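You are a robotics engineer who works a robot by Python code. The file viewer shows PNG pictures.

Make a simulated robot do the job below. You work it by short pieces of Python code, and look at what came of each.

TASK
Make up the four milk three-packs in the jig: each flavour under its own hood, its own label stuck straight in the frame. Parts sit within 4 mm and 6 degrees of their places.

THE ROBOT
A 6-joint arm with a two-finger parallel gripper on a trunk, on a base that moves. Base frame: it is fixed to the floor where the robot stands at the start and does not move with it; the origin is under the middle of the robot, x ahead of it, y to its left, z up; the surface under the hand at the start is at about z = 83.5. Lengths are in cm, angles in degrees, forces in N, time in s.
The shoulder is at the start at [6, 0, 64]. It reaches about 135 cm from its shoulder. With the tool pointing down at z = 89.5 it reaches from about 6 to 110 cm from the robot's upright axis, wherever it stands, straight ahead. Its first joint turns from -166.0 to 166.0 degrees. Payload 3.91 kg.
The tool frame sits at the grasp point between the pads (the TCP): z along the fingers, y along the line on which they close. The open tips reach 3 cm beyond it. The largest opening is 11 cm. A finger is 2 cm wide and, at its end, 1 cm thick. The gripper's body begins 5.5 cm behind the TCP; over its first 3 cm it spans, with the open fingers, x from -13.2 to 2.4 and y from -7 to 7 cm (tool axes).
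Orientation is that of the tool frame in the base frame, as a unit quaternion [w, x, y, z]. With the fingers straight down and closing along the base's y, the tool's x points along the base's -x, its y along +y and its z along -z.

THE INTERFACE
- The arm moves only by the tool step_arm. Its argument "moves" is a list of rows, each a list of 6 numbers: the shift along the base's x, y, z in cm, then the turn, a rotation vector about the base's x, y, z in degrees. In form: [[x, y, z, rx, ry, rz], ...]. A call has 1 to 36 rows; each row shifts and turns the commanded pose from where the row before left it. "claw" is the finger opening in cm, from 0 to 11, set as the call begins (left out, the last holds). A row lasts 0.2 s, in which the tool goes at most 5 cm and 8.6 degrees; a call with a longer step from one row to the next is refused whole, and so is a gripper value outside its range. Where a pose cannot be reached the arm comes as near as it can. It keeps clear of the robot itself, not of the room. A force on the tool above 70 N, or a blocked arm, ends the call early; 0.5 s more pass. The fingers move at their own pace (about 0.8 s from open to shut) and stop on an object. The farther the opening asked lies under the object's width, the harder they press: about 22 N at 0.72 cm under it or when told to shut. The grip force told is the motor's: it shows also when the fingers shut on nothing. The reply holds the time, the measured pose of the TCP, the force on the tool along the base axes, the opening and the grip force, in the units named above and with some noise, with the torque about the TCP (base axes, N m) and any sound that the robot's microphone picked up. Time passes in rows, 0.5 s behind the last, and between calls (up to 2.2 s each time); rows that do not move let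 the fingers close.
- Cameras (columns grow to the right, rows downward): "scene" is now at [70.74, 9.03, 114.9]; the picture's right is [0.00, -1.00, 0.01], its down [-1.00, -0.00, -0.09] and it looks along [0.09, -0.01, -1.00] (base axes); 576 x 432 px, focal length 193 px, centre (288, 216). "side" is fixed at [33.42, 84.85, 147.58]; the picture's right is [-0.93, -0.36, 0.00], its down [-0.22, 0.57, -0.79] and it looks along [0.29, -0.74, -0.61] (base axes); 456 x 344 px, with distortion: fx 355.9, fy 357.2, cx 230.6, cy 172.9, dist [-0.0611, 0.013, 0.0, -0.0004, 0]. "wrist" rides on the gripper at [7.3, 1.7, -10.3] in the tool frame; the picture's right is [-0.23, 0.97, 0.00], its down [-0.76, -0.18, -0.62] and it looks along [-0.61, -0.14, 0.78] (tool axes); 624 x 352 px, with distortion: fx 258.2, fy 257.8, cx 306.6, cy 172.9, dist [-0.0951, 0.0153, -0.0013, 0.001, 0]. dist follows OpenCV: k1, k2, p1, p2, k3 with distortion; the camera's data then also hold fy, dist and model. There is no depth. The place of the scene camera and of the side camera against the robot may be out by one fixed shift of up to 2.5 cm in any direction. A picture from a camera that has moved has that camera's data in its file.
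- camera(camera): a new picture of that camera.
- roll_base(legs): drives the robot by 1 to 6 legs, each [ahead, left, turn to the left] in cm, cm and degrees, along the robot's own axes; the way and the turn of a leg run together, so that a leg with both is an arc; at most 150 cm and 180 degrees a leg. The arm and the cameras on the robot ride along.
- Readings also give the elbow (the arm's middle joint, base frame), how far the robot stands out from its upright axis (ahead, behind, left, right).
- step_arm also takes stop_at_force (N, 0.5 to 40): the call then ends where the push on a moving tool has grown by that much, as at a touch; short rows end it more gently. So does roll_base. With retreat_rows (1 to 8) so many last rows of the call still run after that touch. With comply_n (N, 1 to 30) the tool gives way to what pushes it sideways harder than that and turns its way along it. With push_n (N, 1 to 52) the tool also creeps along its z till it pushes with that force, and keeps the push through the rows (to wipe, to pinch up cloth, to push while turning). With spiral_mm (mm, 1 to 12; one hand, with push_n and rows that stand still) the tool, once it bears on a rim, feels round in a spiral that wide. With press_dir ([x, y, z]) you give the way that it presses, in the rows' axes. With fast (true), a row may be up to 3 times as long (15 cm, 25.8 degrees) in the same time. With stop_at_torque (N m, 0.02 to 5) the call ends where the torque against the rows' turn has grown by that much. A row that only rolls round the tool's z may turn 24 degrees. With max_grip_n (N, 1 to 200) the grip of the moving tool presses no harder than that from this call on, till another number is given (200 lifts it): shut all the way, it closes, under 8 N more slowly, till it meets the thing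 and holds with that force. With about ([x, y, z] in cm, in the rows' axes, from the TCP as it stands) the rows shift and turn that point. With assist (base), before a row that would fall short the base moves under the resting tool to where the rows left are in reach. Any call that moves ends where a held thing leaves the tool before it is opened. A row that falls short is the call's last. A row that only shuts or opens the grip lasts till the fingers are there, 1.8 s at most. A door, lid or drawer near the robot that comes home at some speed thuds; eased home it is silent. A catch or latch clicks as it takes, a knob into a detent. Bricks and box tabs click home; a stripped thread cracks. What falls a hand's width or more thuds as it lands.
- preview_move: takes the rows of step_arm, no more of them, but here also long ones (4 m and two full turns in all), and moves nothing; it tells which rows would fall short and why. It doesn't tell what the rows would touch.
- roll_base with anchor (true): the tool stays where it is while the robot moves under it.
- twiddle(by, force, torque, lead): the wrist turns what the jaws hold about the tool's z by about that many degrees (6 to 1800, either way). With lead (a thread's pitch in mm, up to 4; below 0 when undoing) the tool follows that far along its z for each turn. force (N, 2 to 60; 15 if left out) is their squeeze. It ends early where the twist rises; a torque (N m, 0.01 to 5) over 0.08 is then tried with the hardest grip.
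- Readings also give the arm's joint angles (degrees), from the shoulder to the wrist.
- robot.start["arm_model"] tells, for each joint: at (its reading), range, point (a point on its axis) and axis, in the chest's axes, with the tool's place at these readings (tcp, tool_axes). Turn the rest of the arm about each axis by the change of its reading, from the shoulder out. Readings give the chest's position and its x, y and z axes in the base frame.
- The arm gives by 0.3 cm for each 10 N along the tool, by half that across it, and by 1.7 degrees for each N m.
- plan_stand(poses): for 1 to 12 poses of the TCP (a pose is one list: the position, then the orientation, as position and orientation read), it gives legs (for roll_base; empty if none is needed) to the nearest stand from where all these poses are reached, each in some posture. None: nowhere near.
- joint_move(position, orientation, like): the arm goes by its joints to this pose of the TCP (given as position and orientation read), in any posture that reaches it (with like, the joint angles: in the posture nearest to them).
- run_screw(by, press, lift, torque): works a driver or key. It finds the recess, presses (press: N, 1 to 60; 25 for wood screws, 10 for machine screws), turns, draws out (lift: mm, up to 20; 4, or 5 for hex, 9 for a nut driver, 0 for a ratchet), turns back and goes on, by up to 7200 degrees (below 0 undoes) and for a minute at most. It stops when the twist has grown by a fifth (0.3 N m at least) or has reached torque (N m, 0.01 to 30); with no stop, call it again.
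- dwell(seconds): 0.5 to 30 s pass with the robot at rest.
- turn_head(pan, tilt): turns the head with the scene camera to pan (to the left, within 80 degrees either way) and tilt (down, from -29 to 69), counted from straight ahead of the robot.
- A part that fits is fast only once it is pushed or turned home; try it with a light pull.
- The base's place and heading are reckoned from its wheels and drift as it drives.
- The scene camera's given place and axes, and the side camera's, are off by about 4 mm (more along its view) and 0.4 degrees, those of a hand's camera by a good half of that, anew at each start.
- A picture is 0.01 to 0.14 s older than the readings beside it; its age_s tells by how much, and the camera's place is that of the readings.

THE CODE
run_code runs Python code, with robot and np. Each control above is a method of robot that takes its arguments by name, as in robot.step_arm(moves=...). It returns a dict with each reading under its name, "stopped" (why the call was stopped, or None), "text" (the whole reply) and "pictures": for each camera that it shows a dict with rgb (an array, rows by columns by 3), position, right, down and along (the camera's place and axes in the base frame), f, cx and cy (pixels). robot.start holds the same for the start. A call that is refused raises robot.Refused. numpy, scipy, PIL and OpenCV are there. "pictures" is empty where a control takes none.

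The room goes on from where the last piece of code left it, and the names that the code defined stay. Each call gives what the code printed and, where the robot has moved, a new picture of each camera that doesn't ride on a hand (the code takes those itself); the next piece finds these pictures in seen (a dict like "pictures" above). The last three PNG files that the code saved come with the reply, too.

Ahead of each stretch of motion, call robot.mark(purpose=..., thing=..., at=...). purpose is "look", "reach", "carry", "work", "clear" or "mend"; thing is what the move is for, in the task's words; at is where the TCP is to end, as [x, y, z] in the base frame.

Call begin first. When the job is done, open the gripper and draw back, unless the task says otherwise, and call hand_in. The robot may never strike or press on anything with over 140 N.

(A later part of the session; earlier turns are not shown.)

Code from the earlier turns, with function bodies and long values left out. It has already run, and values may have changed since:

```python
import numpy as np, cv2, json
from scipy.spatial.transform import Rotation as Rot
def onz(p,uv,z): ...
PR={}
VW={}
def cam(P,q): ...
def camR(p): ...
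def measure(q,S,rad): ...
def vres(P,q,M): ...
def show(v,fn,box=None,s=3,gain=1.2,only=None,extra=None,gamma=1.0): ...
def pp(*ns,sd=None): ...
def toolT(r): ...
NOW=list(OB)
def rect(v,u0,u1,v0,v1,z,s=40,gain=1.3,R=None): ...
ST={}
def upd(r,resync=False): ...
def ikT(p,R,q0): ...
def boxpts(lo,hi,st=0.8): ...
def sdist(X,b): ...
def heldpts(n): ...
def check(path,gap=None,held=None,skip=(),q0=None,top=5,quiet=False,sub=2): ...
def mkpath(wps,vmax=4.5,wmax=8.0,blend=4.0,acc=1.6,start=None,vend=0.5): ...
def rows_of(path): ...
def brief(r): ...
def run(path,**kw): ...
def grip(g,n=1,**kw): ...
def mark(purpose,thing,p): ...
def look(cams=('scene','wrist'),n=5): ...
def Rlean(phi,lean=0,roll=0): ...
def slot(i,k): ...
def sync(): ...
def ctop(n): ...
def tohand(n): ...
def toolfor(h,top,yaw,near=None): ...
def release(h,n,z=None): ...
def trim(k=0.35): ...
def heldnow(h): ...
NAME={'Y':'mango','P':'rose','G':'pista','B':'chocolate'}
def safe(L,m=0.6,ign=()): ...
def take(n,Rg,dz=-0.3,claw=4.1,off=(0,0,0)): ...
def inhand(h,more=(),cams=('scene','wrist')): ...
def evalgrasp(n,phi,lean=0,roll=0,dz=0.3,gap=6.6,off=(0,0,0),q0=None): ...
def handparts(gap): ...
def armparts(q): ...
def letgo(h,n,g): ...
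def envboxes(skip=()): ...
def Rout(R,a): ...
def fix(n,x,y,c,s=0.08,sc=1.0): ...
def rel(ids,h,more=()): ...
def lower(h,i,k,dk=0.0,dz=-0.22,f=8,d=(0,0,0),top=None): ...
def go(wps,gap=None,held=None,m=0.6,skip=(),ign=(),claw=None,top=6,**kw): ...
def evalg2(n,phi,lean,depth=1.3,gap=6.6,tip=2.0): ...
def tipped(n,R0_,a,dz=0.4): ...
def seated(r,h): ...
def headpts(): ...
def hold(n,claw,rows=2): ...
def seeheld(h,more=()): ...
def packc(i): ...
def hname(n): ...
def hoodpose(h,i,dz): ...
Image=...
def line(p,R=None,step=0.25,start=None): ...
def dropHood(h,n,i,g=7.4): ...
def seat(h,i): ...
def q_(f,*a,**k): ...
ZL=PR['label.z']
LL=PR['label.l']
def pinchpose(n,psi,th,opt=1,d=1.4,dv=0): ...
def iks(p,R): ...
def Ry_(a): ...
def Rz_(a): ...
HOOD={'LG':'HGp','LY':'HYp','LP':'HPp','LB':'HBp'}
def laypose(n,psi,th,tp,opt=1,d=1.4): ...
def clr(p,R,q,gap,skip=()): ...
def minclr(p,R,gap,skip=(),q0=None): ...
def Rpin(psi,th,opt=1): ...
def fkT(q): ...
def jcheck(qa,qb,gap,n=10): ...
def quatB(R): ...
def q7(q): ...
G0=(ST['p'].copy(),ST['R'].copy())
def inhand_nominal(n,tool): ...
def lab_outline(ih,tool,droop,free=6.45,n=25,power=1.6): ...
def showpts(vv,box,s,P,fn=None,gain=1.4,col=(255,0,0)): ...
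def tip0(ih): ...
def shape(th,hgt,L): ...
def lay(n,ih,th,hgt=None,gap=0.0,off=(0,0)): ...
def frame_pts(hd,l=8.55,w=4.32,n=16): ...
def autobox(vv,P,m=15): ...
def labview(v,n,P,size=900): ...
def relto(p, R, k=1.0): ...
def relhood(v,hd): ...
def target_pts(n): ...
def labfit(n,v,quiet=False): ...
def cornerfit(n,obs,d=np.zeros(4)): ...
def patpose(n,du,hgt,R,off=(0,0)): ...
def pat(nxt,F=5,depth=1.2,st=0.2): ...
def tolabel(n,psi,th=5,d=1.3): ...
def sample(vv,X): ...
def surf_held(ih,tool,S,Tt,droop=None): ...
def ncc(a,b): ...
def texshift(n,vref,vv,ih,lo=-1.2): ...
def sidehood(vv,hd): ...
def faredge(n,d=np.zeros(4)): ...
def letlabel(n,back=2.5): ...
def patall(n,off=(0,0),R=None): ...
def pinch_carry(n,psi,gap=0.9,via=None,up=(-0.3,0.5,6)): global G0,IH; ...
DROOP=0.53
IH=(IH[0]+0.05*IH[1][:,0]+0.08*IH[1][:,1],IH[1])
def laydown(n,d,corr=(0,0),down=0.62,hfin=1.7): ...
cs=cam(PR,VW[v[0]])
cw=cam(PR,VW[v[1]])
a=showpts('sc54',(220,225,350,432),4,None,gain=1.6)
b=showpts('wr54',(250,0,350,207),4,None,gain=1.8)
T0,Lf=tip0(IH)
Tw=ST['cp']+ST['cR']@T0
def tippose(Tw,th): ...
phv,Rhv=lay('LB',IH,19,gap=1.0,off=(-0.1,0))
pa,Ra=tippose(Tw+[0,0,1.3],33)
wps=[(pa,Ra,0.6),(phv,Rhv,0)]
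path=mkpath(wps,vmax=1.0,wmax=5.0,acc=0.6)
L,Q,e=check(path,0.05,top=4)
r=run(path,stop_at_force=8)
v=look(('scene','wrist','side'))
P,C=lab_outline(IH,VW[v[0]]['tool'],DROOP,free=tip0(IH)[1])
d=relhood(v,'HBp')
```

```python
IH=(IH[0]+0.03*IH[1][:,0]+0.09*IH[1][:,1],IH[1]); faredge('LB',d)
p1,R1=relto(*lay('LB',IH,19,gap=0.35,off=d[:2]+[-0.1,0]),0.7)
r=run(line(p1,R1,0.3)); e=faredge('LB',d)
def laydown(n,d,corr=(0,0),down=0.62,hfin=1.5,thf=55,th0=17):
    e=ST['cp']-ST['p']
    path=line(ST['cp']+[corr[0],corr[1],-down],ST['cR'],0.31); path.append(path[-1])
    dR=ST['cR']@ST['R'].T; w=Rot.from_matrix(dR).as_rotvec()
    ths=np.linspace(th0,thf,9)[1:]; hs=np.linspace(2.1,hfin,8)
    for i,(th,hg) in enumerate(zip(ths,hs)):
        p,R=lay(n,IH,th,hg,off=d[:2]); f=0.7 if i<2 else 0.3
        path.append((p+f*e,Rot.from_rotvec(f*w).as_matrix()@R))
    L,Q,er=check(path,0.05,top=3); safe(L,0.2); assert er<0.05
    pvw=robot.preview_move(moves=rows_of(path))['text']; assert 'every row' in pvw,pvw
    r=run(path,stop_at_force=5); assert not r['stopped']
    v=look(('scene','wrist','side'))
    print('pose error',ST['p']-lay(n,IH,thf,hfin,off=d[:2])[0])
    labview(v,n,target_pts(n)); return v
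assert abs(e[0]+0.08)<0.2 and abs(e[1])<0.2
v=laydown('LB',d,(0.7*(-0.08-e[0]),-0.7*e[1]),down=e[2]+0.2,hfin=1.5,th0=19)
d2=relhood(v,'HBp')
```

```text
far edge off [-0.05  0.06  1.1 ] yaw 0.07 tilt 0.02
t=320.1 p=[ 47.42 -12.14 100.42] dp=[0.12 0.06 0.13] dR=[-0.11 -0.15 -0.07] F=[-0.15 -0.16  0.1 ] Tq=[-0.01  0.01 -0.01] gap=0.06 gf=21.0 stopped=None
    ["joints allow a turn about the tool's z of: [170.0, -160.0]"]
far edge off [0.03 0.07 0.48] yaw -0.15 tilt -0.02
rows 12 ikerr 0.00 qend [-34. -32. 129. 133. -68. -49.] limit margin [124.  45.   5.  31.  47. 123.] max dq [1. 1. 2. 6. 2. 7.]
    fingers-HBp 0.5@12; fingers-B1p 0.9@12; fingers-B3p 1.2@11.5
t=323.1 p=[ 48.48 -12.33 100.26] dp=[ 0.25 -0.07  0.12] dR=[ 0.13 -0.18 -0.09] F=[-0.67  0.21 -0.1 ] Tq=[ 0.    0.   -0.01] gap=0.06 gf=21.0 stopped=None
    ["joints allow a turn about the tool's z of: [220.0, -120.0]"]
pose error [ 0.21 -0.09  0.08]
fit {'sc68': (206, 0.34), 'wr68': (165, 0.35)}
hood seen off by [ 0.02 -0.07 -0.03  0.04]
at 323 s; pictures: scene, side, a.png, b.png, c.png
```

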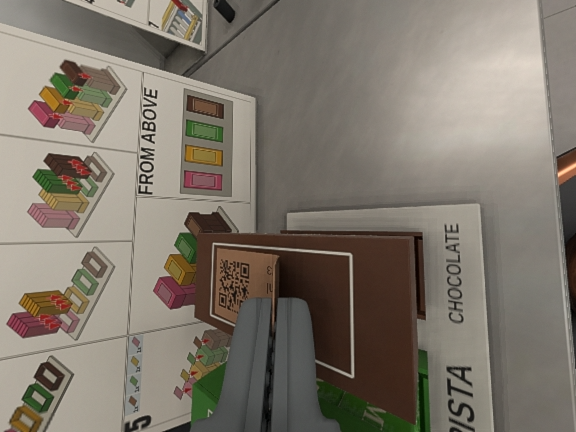

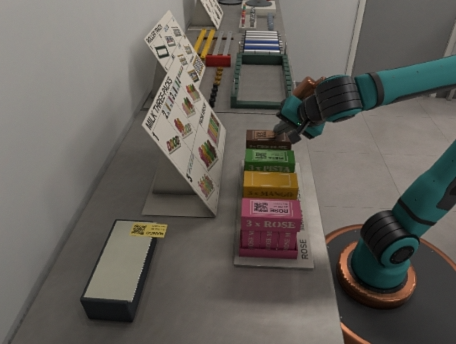

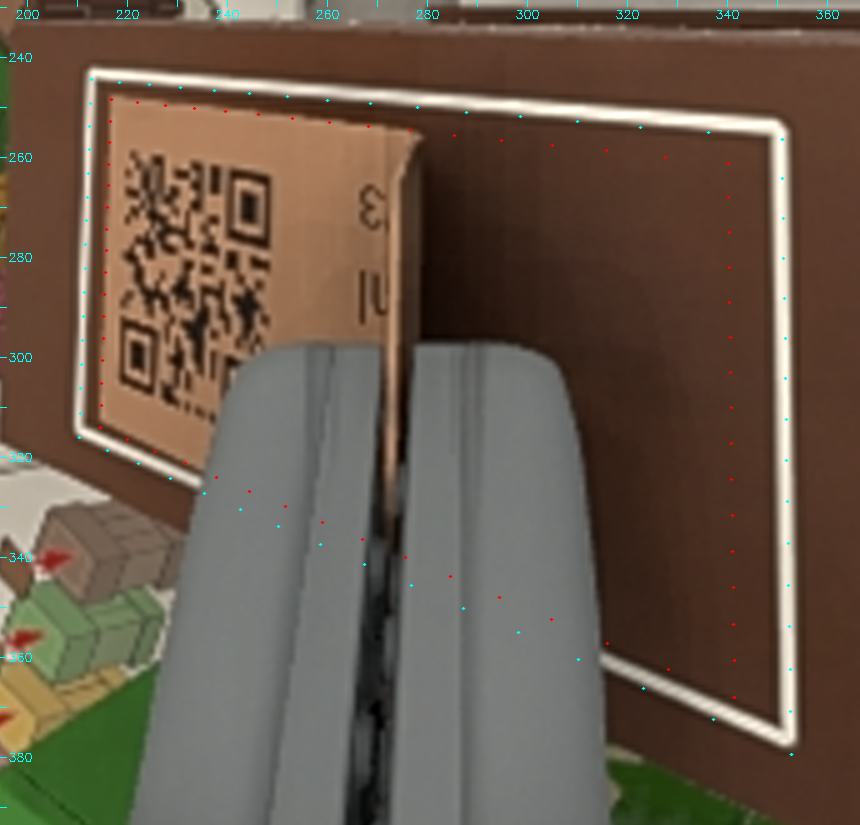

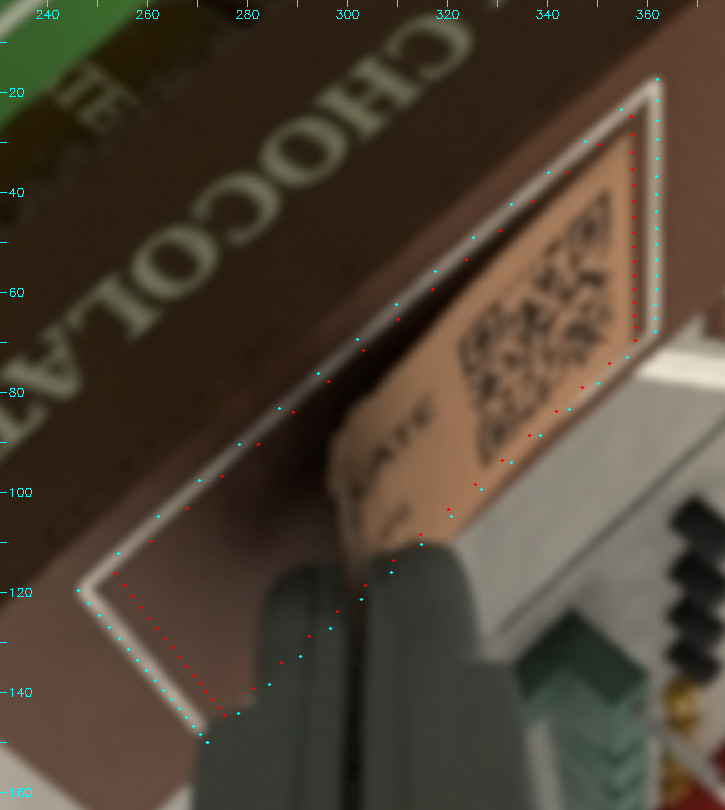

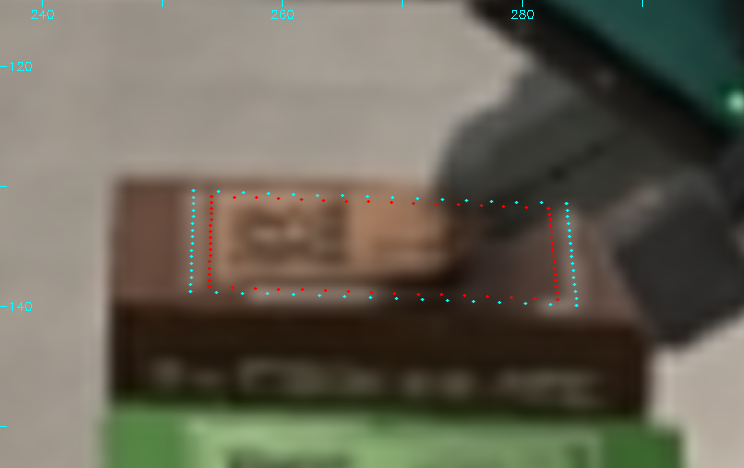

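```python
r=grip(1.2,1)
v=look(('scene','wrist','side')); labview(v,'LB',target_pts('LB'))
```

```text
t=323.7 p=[ 48.52 -12.29 100.28] dp=[ 0.29 -0.04  0.14] dR=[ 0.12 -0.03 -0.05] F=[-0.54  0.27 -0.4 ] Tq=[-0.01  0.   -0.01] gap=1.24 gf=0.0 stopped=None
    ['mean force: [-0.03, 0.25, 0.0]', "joints allow a turn about the tool's z of: [220.0, -120.0]"]
at 324 s; pictures: scene, side, a.png, b.png, c.png
```

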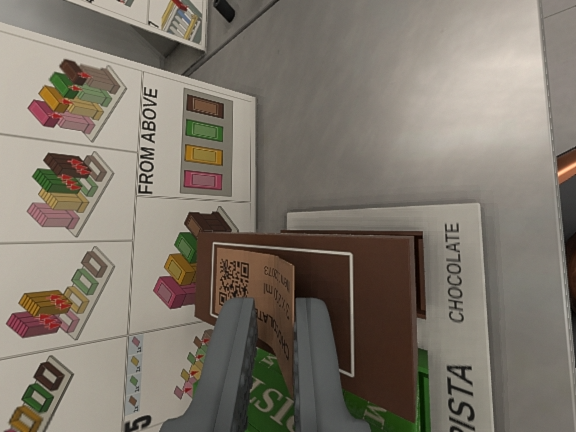

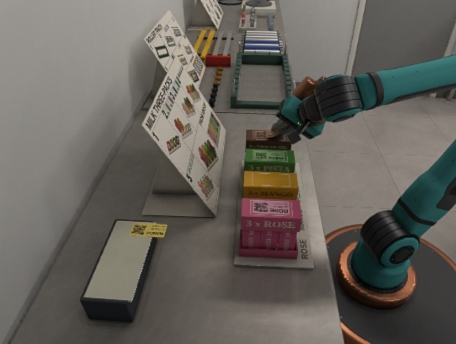

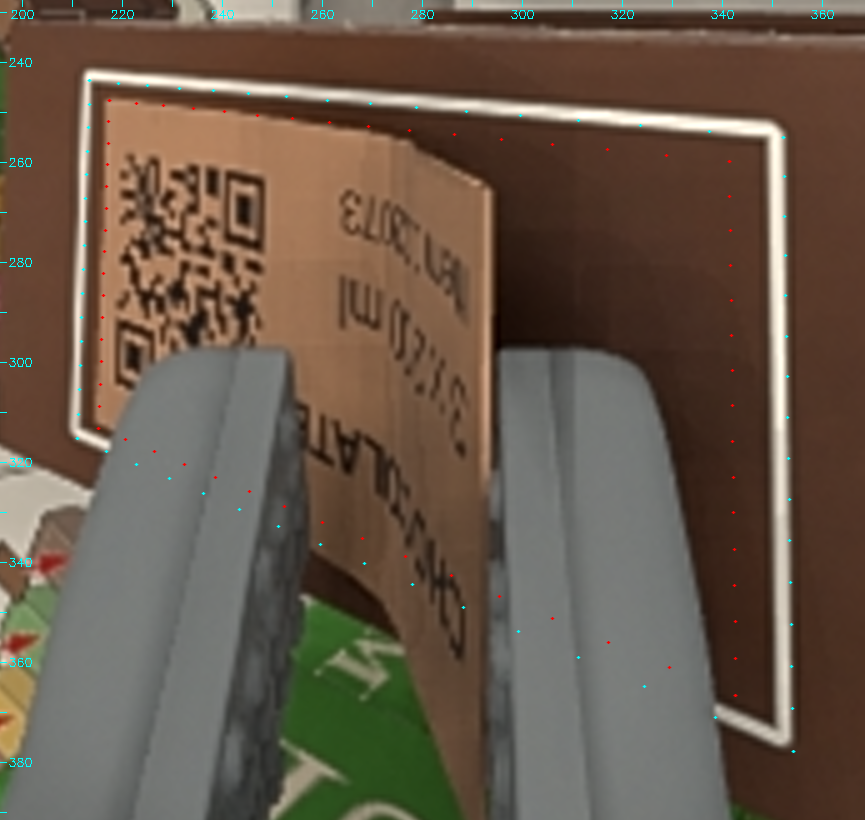

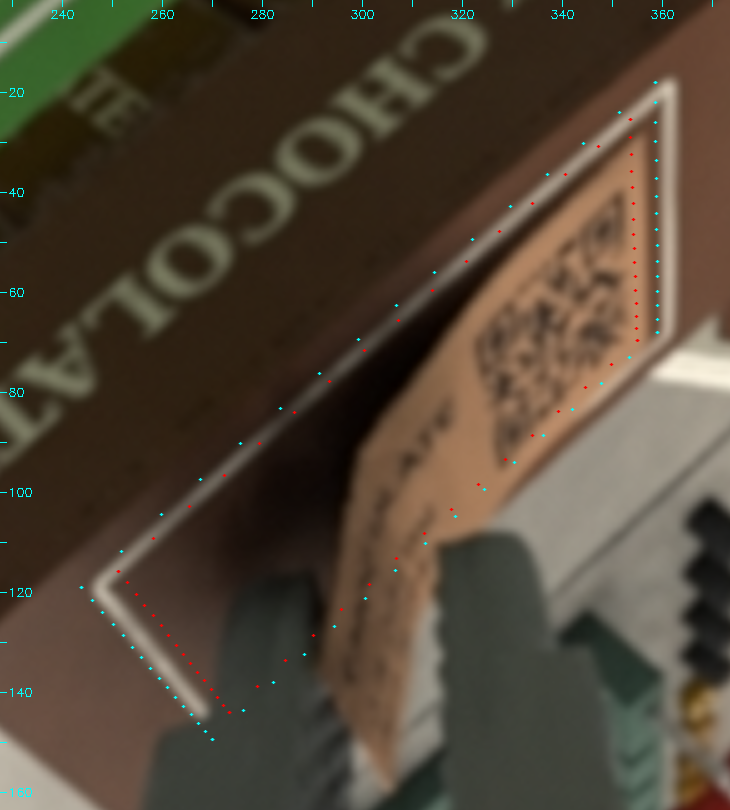

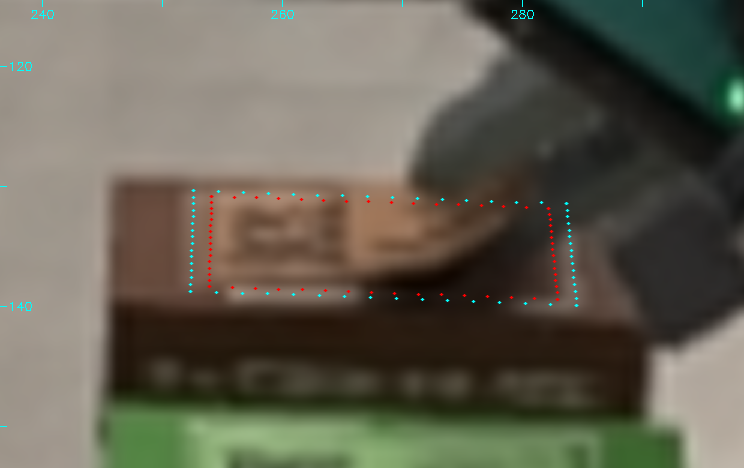

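```python
mark('clear','chocolate label',ST['p']+[-3.2,0,1.6])
r=run(line(ST['cp']+[-1.2,0,0.15],ST['cR'],0.4),stop_at_force=6)
v=look(('scene','wrist','side')); labview(v,'LB',target_pts('LB'))
```

```text
t=325.1 p=[ 47.11 -12.1  100.45] dp=[0.08 0.16 0.16] dR=[ 0.13 -0.18 -0.09] F=[-0.36  0.53  0.2 ] Tq=[ 0.01 -0.02 -0.02] gap=1.24 gf=0.1 stopped=None
    ["joints allow a turn about the tool's z of: [220.0, -120.0]"]
at 325 s; pictures: scene, side, a.png, b.png, c.png
```

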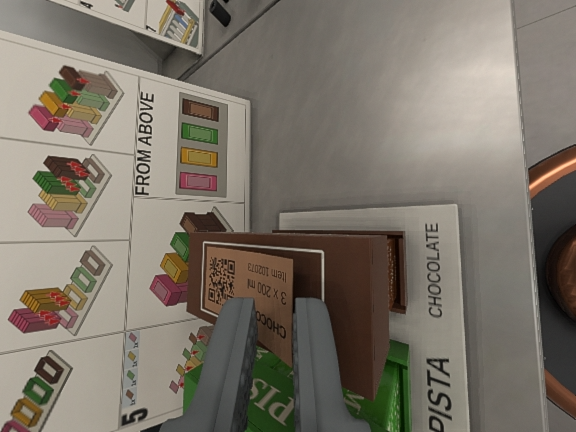

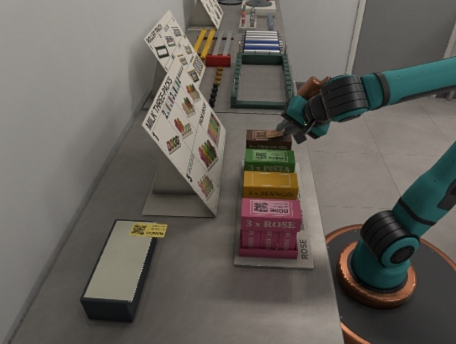

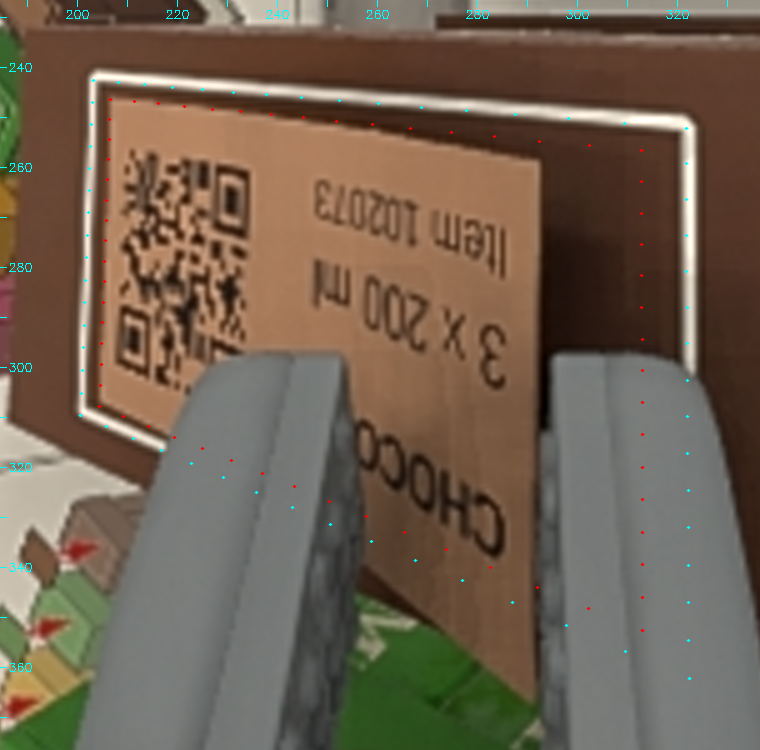

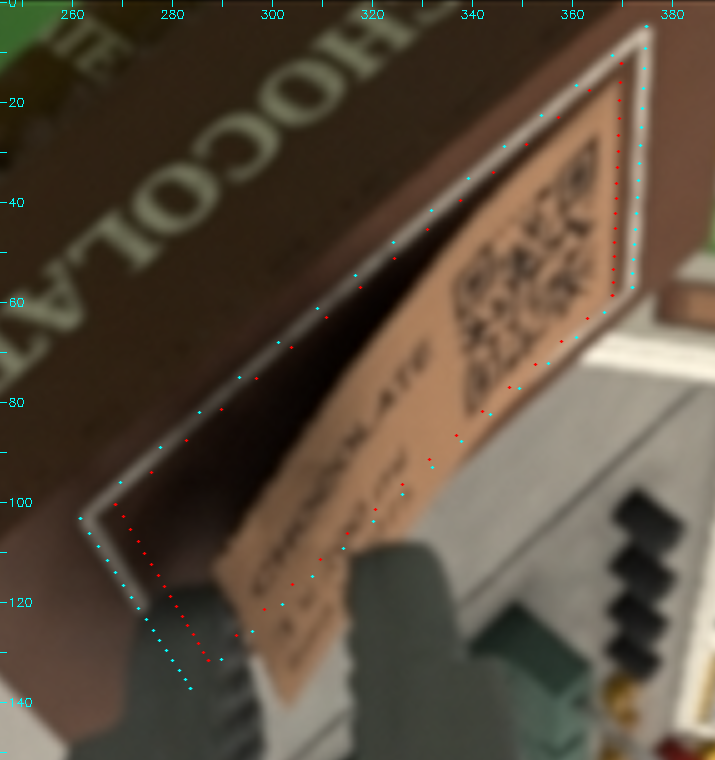

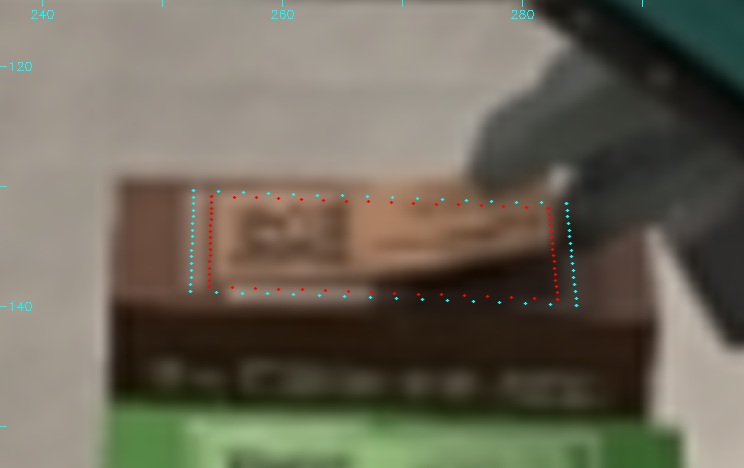

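```python
p0,R0=ST['cp'].copy(),ST['cR'].copy()
wps=[(p0+[-1.5,0,0.05],R0,0.3),(p0+[-1.8,0,1.4],R0,0)]
path=mkpath(wps,vmax=0.7,acc=0.4,vend=0.3); check(path,1.2,top=3)
r=run(path); assert not r['stopped']; trim()
v=look(('scene','wrist','side')); labview(v,'LB',target_pts('LB'))
```

```text
rows 5 ikerr 0.00 qend [-36. -35. 129. 134. -71. -50.] limit margin [128.  49.  17.  30.  44. 122.] max dq [0. 1. 1. 0. 1. 1.]
    fingers-HBp 0.4@0; fingers-B1p 0.7@0; fingers-B3p 2.1@0
t=326.6 p=[ 45.35 -12.19 101.72] dp=[0.12 0.06 0.03] dR=[ 0.17 -0.12  0.  ] F=[ 0.17  0.89 -0.4 ] Tq=[ 0.01 -0.01  0.01] gap=1.24 gf=0.1 stopped=None
    ["joints allow a turn about the tool's z of: [220.0, -120.0]"]
at 327 s; pictures: scene, side, a.png, b.png, c.png
```

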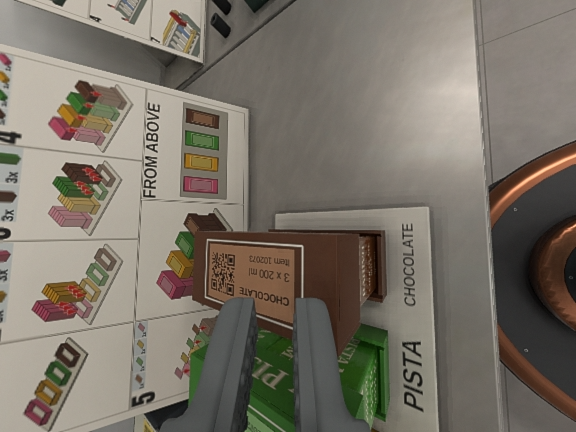

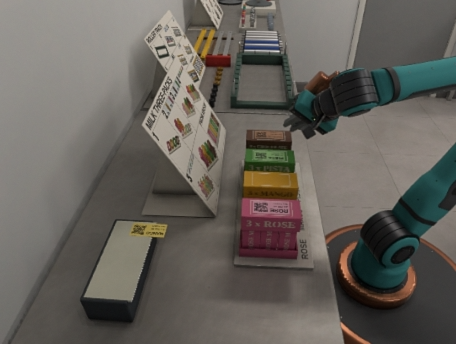

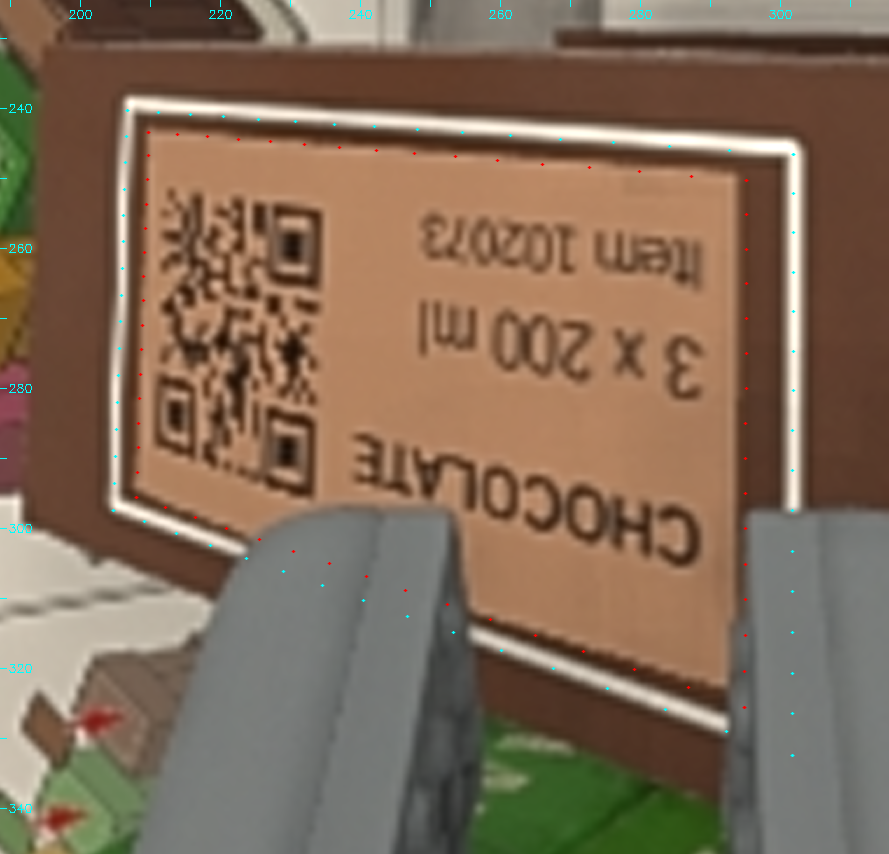

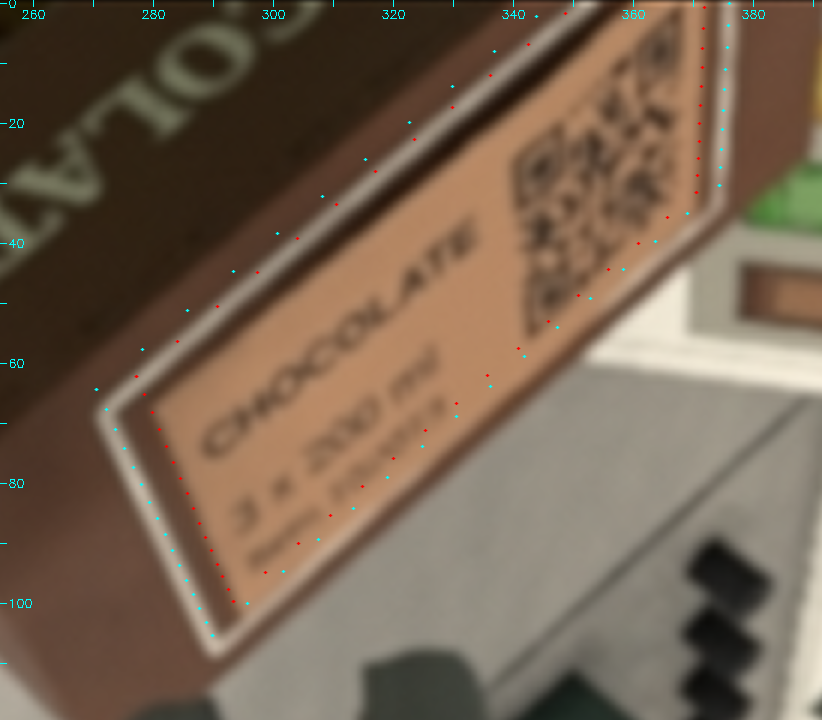

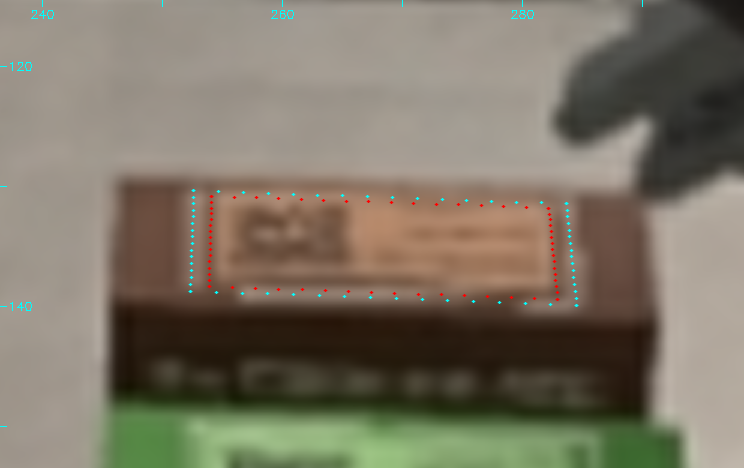

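```python
v=patall('LB',(0.0,-0.08))
```

```text
rows 7 ikerr 0.00 qend [-28. -27. 126. 137. -60. -18.] limit margin [128.  49.  18.  26.  44. 122.] max dq [2. 2. 1. 1. 2. 6.]
    fingers-HBp 0.2@7; fingers-B2p 0.6@7; fingers-B3p 0.6@7; fingers-B1p 2.0@3; head-HBp 3.2@7; body-HGp 3.5@7
t=328.5 p=[ 53.78 -12.78  99.97] dp=[ 0.1   0.09 -0.02] dR=[ 0.1   0.04 -0.07] F=[-0.87 -0.46 -0.4 ] Tq=[ 0.01 -0.   -0.02] gap=0.0 gf=16.2 stopped=None
    ["joints allow a turn about the tool's z of: [190.0, -150.0]"]
331.2 [ 53.43 -13.89  97.3 ] None ['a touch in row 6; it went on from row 8']
333.6 [ 51.56 -13.89  97.28] None ['a touch in row 6; it went on from row 7']
336.1 [ 50.22 -13.92  97.09] None ['a touch in row 6; it went on from row 7']
338.6 [ 48.97 -13.73  97.19] None ['a touch in row 5; it went on from row 7']
341.1 [ 48.86 -13.82  98.56] None ['a touch in row 5; it went on from row 7']
at 341 s; pictures: scene, side, a.png, b.png, c.png
```

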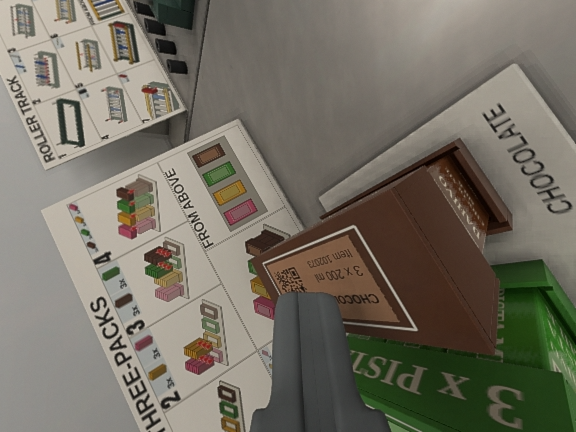

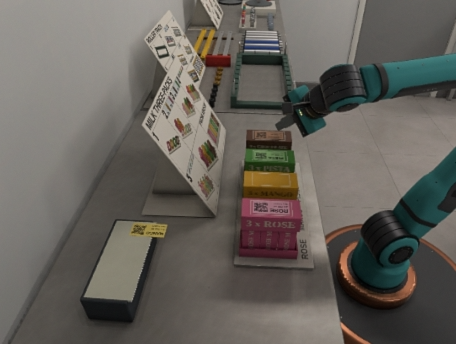

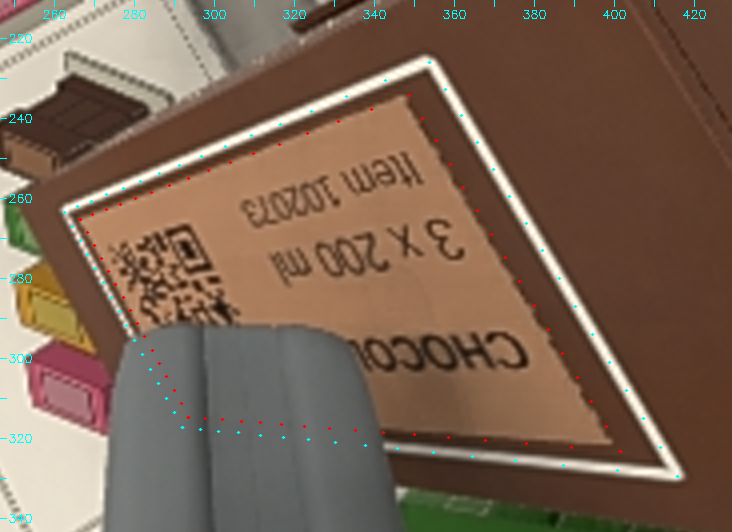

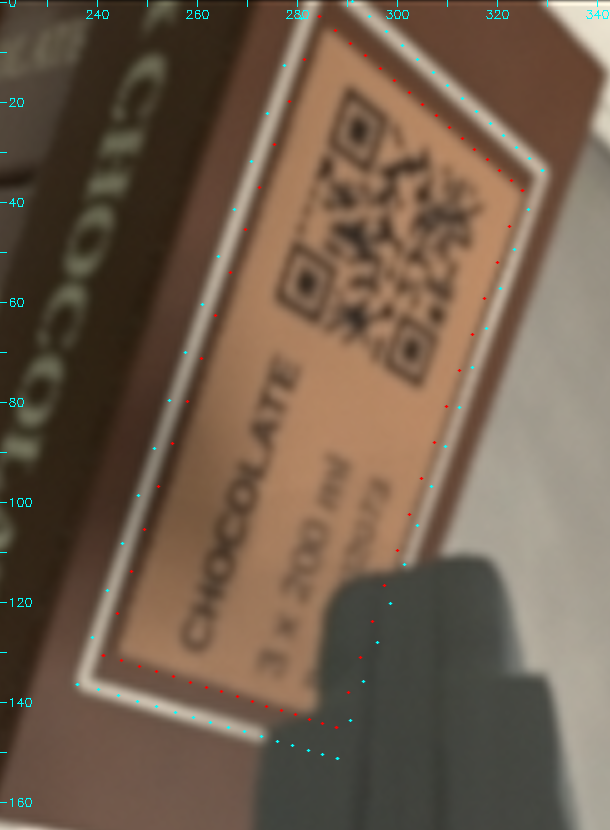

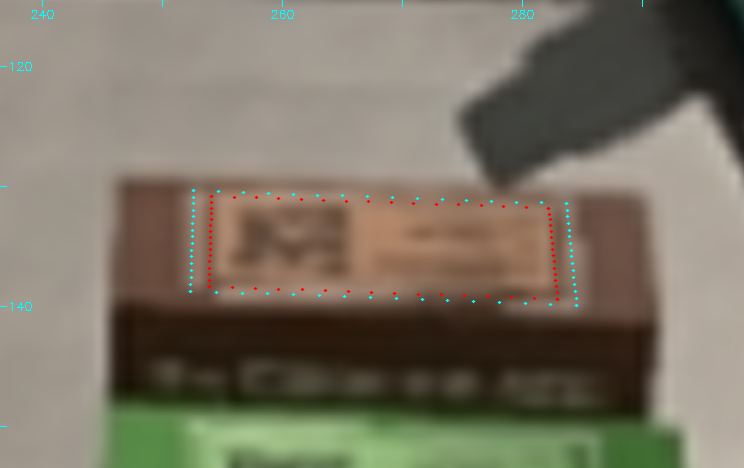

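```python
d=relhood(v,'HBp')
cornerfit('LB',[(v[0],'fr',(266,264.3)),(v[0],'nr',(347.5,234)),(v[0],'nl',(399.5,321.3)),(v[1],'fl',(285.2,4.5)),(v[1],'fr',(325.8,37.5)),(v[1],'nl',(243.8,130.5))],d)
for psi in (44,47,50):
    pg,Rg,pre=tolabel('LY',psi,6,1.2)
    wps=[(ST['cp']+[0,2,3],ST['cR'],2.0),(np.array([56,12,104.5]),Rpin(47,30),6.0),(np.array([66,24,102.]),Rpin(psi,14),3.0),(pre+[0,0,0.2],Rg,1.5),(pg,Rg,0)]
    path=mkpath(wps,vmax=4.0,acc=1.3); print(psi); check(path,2.6,top=12)
    IH_=inhand_nominal('LY',(pg,Rg))
    p2=[lay('LY',IH_,19,gap=0.5),lay('LY',IH_,19,gap=-0.2),lay('LY',IH_,30,1.95),lay('LY',IH_,43,1.75),lay('LY',IH_,55,1.6)]
    check(p2,0.05,q0=[q for q in iks(*p2[0]) if q[4]<0][0],top=4,skip=('LY',)); check(p2[-2:],1.2,q0=[q for q in iks(*p2[-2]) if q[4]<0][0],top=2)
```

```text
fit {'sc72': (219, 0.18), 'wr72': (169, 0.31)}
hood seen off by [-0.02 -0.03  0.01 -0.09]
du dv dz yaw [ 0.04 -0.05  0.01  0.09] res [-0.3  0.2 -0.4 -1.1  0.4  0.3  0.5 -1.2  0.2  0.4 -1.1  0.2 -0.5]
44
rows 18 ikerr 0.00 qend [-59.  11. 115.  91. -84.  32.] limit margin [ 97.  51.  19.  26.  23. 140.] max dq [8. 4. 2. 6. 5. 6.]
    fingers-block 1.0@18; fingers-HBp 1.0@0; fingers-LY 1.1@16; fingers-B1p 1.4@0; head-HPp 1.4@16.5; fingers-B3p 1.7@0; head-P2p 1.7@16.5; head-jig02 1.9@16.5; head-jig00 1.9@16.5; body-table 2.0@18; wrist-table 2.4@18; bracket-HPp 3.1@18
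rows 4 ikerr 0.00 qend [-65. -17. 122. 129. -94. -22.] limit margin [ 92.  65.  15.  35.  21. 150.] max dq [ 3.  2.  4.  8.  2. 12.]
    fingers-HYp 0.5@4; fingers-Y2p 0.9@4; fingers-Y3p 1.1@3.5; body-HPp 1.6@1
rows 1 ikerr 0.00 qend [-65. -17. 122. 129. -94. -22.] limit margin [ 96.  66.  22.  35.  21. 150.] max dq [ 3.  2.  3.  7.  2. 11.]
    fingers-HYp 0.1@0.5; fingers-Y2p 0.5@0.5
47
rows 18 ikerr 0.00 qend [-59.  12. 114.  93. -87.  32.] limit margin [ 97.  51.  19.  26.  22. 140.] max dq [8. 4. 3. 6. 5. 6.]
    fingers-block 0.9@18; fingers-HBp 1.0@0; fingers-LY 1.1@16; fingers-B1p 1.4@0; fingers-B3p 1.7@0; body-table 2.0@18; head-HPp 2.1@17; head-jig00 2.2@17; head-jig02 2.2@17; wrist-table 2.3@18; head-P2p 2.4@17; cam-block 3.3@18
rows 4 ikerr 0.00 qend [-65. -16. 122. 128. -96. -21.] limit margin [ 93.  66.  16.  36.  18. 151.] max dq [ 3.  1.  3.  8.  2. 12.]
    fingers-HYp 0.5@4; fingers-Y2p 0.8@4; fingers-Y3p 1.0@3.5; body-HPp 1.2@1
rows 1 ikerr 0.00 qend [-65. -16. 122. 128. -96. -21.] limit margin [ 96.  67.  22.  36.  19. 151.] max dq [ 3.  1.  3.  7.  2. 11.]
    fingers-HYp 0.1@0.5; fingers-Y2p 0.5@0.5
50
rows 18 ikerr 0.00 qend [-59.  14. 113.  94. -90.  32.] limit margin [ 97.  51.  19.  26.  20. 140.] max dq [8. 4. 3. 6. 5. 6.]
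    fingers-block 0.9@18; fingers-HBp 1.0@0; fingers-LY 1.1@16; fingers-B1p 1.4@0; fingers-B3p 1.7@0; body-table 1.9@18; wrist-table 2.2@18; cam-block 2.5@18; head-jig00 2.6@18; head-jig02 2.6@18; head-HPp 2.7@17.5; head-P2p 3.0@18
rows 4 ikerr 0.00 qend [-65. -14. 122. 127. -99. -21.] limit margin [ 93.  68.  17.  37.  16. 151.] max dq [ 3.  1.  3.  7.  1. 12.]
    fingers-HYp 0.4@4; body-HPp 0.8@1; fingers-Y2p 0.8@4; fingers-Y3p 1.0@3.5
rows 1 ikerr 0.00 qend [-65. -14. 122. 127. -99. -21.] limit margin [ 96.  68.  22.  37.  16. 151.] max dq [ 3.  1.  3.  6.  1. 11.]
    fingers-HYp 0.1@0.5; fingers-Y2p 0.5@0.5
at 341 s; pictures: none, as the robot has not moved
```

```python
psi=47; pg,Rg,pre=tolabel('LY',psi,6,1.2); pg=pg+[0,0,0.03]
wps=[(ST['cp']+[0,2,3],ST['cR'],2.0),(np.array([56,12,104.5]),Rpin(47,30),6.0),(np.array([66.5,24,102.]),Rpin(psi,14),3.0),(pre+[0.4,0,0.2],Rg,1.5),(pg,Rg,0)]
mark('reach','mango label',pg)
go(wps,2.6,claw=2.6,vmax=4.0,acc=1.3,top=9)
v=look(('scene','wrist','side')); vpre=v
show(v[0],'a.png',(200,130,380,432),3); show(v[1],'b.png',(220,0,400,220),4); show(v[2],'c.png',(60,184,300,344),4)
print(ST['p']-pg)
```

```text
rows 18 ikerr 0.00 qend [-59.  12. 114.  93. -87.  32.] limit margin [ 98.  51.  19.  26.  22. 140.] max dq [8. 4. 3. 6. 5. 6.]
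    fingers-block 0.9@18; fingers-HBp 1.0@0; fingers-LY 1.1@16; fingers-B1p 1.4@0; fingers-B3p 1.7@0; body-table 2.0@18; head-HPp 2.1@17; head-jig00 2.2@17.5; head-jig02 2.2@17.5
t=345.8 p=[73.52 19.19 90.82] dp=[0.17 0.06 0.15] dR=[-0.25  0.1  -0.27] F=[-0.56 -0.46  0.2 ] Tq=[-0.    0.02 -0.03] gap=2.62 gf=0.1 stopped=None
    ["joints allow a turn about the tool's z of: [140.0, -200.0]"]
[0.17 0.06 0.15]
at 346 s; pictures: scene, side, a.png, b.png, c.png
```

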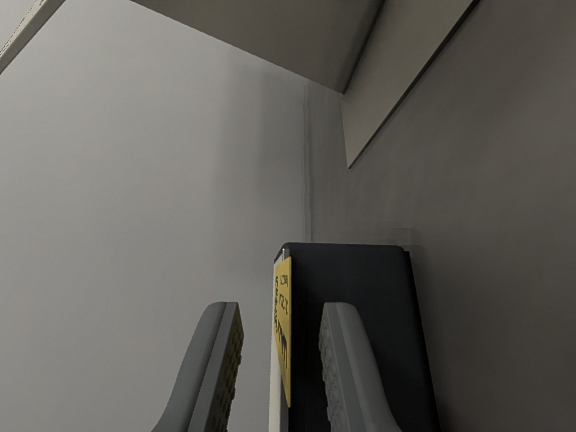

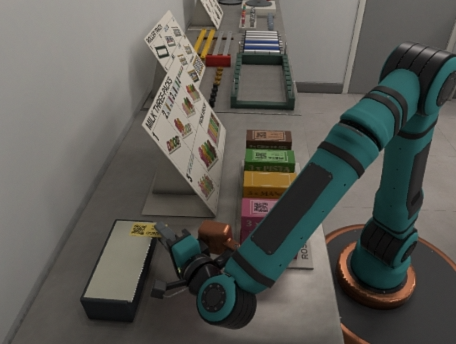

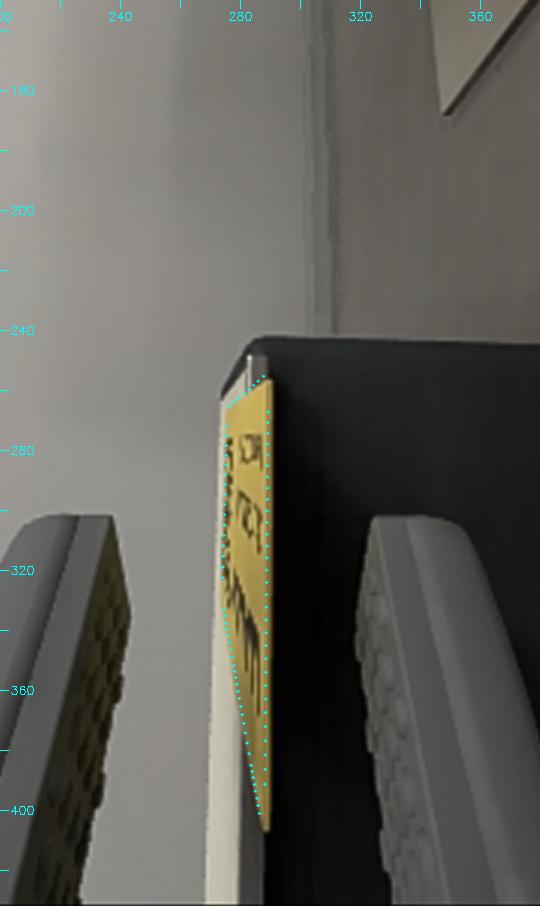

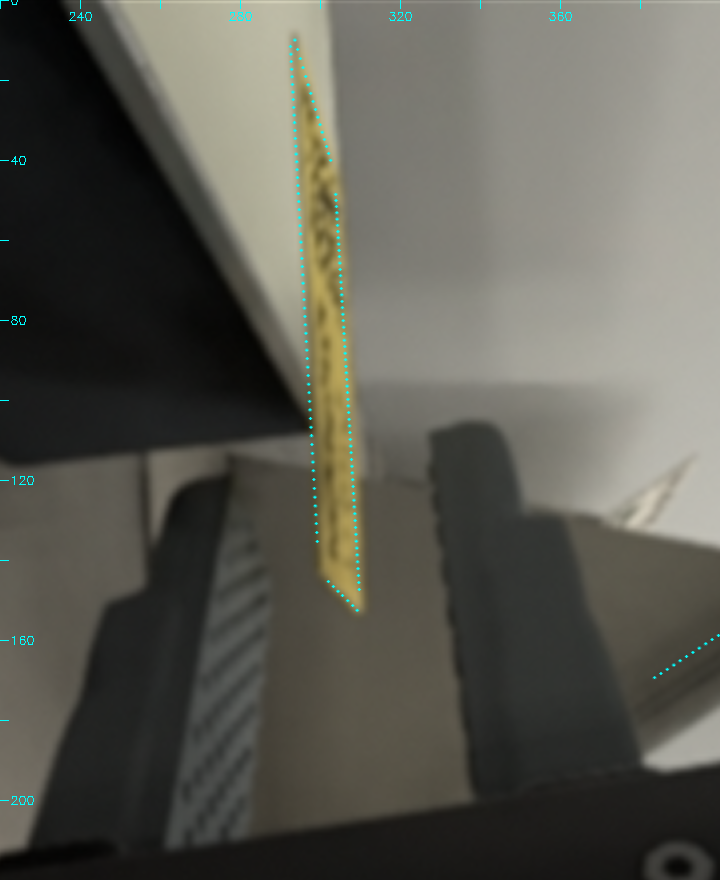

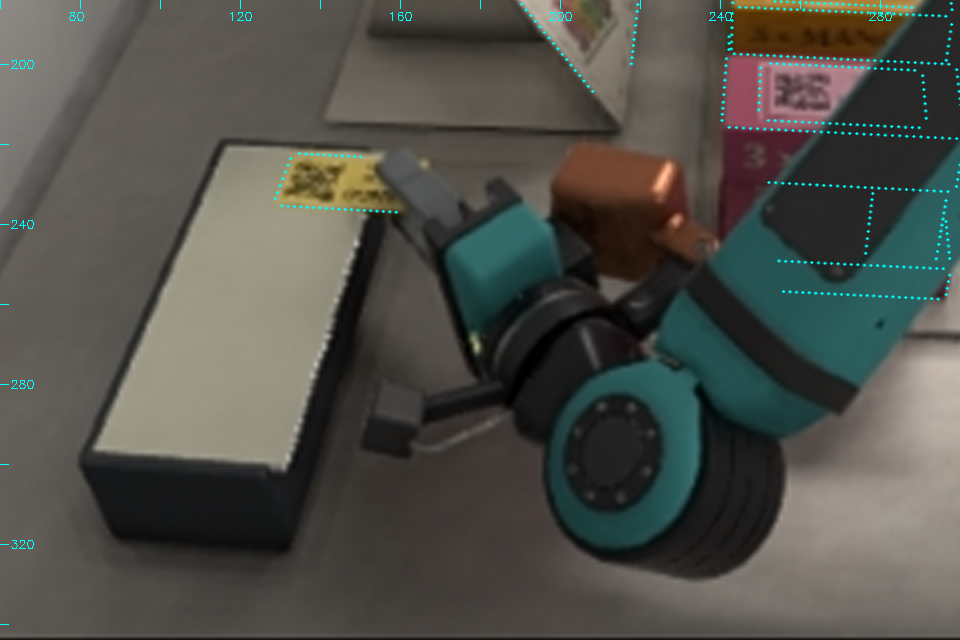

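```python
def pinch_carry(n,psi,gap=0.9,via=None,up=(-0.3,0.5,6),th=17):
    global IH,G0
    Gopen=(ST['p'].copy(),ST['R'].copy())
    IH=inhand_nominal(n,Gopen); IH=(IH[0]+[0,-0.04,0],IH[1]); print(IH[0],tip0(IH))
    far=np.array([PR[n+'.x']+LL/2,PR[n+'.y'],ZL])
    R1=Ry_(6)@ST['cR']; p1=far+Ry_(6)@(ST['cp']-far)+[0,0,0.5]
    path=line(p1,R1,0.35); path+=line(p1+[0,0,2.0],Ry_(3)@R1,0.7,start=path[-1])[1:]
    phv,Rhv=lay(n,IH,th,gap=gap,off=(-0.1,0)); Rm=Rpin(psi,25)
    wps=[(path[-1][0]+up,Rm,3.0)]+[(np.array(x,float),Rm,b) for x,b in via]+[(np.r_[phv[:2]+[1.0,1],104.5],Rm,2.0),(phv,Rhv,0)]
    path+=mkpath(wps,vmax=4.0,start=path[-1])[1:]
    L,Q,e=check(path,0.05,top=10,skip=(n,)); safe(L,1.0,('fingers-block',)); assert e<0.05
    pvw=robot.preview_move(moves=rows_of(path))['text']; assert 'every row' in pvw,pvw
    r=grip(0,1); assert ST['gap']<0.3
    NOW.remove(n)
    mark('carry',NAME[n[1]]+' label',lay(n,IH,55,1.6)[0])
    r=run(path); assert not r['stopped']; trim()
    v=look(('scene','wrist','side'))
    P,C=lab_outline(IH,VW[v[0]]['tool'],DROOP,free=tip0(IH)[1]); print(np.round(C,2), ctop(HOOD[n]))
    labview(v,n,P); return v
DROOP=0.5
v=pinch_carry('LY',47,gap=0.7,via=[((69,18,104.5),3.0)],up=(0,0.5,6),th=23)
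d=relhood(v,'HYp')
for ref in ('sc47','si47'): texshift('LY',ref,v[2],IH)
faredge('LY',d)
```

```text
[ 1.81 -0.04  4.73] (array([-0.07, -0.04,  3.  ]), np.float64(6.42053562923174))
rows 19 ikerr 0.00 qend [-71. -18. 129. 109. -97.   7.] limit margin [ 93.  66.  18.  54.  18. 140.] max dq [2. 4. 4. 4. 2. 8.]
    fingers-block 0.7@0; body-HPp 1.7@19; head-HPp 1.8@7; body-table 2.1@0; body-P1p 2.1@19; head-jig00 2.4@0; head-jig02 2.4@0; wrist-table 2.4@0; head-P2p 2.4@7; fingers-HYp 2.5@19
Traceback (most recent call last):
  File "code139", line 21, in <module>
    v=pinch_carry('LY',47,gap=0.7,via=[((69,18,104.5),3.0)],up=(0,0.5,6),th=23)
  File "code139", line 11, in pinch_carry
    L,Q,e=check(path,0.05,top=10,skip=(n,)); safe(L,1.0,('fingers-block',)); assert e<0.05
                                             ~~~~^^^^^^^^^^^^^^^^^^^^^^^^^^
  File "code23", line 9, in safe
    bad=[(k,v) for k,v in L if v[0]<m and not any(k[0]==a and k[1].startswith(b) for a,b in ign)]
                                              ~~~^^^^^^^^^^^^^^^^^^^^^^^^^^^^^^^^^^^^^^^^^^^^^^^
  File "code23", line 9, in <genexpr>
    bad=[(k,v) for k,v in L if v[0]<m and not any(k[0]==a and k[1].startswith(b) for a,b in ign)]
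                                                                                     ^^^
ValueError: too many values to unpack (expected 2)
at 346 s; pictures: none, as the robot has not moved
```

```python
_safe0=safe
def safe(L,m=0.6,ign=()):
    return _safe0(L,m,tuple(tuple(x.split('-')) if isinstance(x,str) else x for x in ign))
v=pinch_carry('LY',47,gap=0.7,via=[((69,18,104.5),3.0)],up=(0.2,0.5,6),th=23)
d=relhood(v,'HYp')
for ref in ('sc47','si47'): texshift('LY',ref,v[2],IH)
faredge('LY',d)
```

```text
[ 1.81 -0.04  4.73] (array([-0.07, -0.04,  3.  ]), np.float64(6.42053562923174))
rows 19 ikerr 0.00 qend [-71. -18. 129. 109. -97.   7.] limit margin [ 93.  66.  18.  54.  18. 140.] max dq [2. 4. 4. 4. 2. 8.]
    fingers-block 0.7@0; body-HPp 1.7@19; head-HPp 1.8@7; body-table 2.1@0; body-P1p 2.1@19; head-jig00 2.4@0; head-jig02 2.4@0; wrist-table 2.4@0; head-P2p 2.4@7; fingers-HYp 2.5@19
t=346.4 p=[73.52 19.2  90.89] dp=[0.1  0.05 0.16] dR=[-0.16  0.07 -0.18] F=[-0.17 -0.89  0.6 ] Tq=[-0.02  0.01 -0.04] gap=0.01 gf=22.1 stopped=None
    ['mean force: [0.13, -0.33, 0.34]', "joints allow a turn about the tool's z of: [140.0, -200.0]"]
t=351.5 p=[ 47.95   7.47 101.3 ] dp=[ 0.   -0.03  0.26] dR=[-0.07  0.17  0.32] F=[-0.15 -0.48  0.5 ] Tq=[-0.01 -0.04 -0.02] gap=0.02 gf=21.9 stopped=None
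    ["joints allow a turn about the tool's z of: [160.0, -170.0]"]
[[ 55.44   7.17  97.5 ]
 [ 55.45   3.29  97.51]
 [ 48.56   7.17 101.  ]
 [ 48.56   3.28 101.  ]] [51.68  5.24 96.52]
fit {'sc74': (241, 0.41), 'wr74': (192, 0.23)}
hood seen off by [ 0.01 -0.01 -0.    0.03]
LY sc47 si74 print shifted by (along,left) [-0.12  0.35] ncc 0.87
LY si47 si74 print shifted by (along,left) [0.02 0.3 ] ncc 0.9
far edge off [-0.11  0.02  0.99] yaw 0.29 tilt -0.0
at 352 s; pictures: scene, side, a.png, b.png, c.png
```

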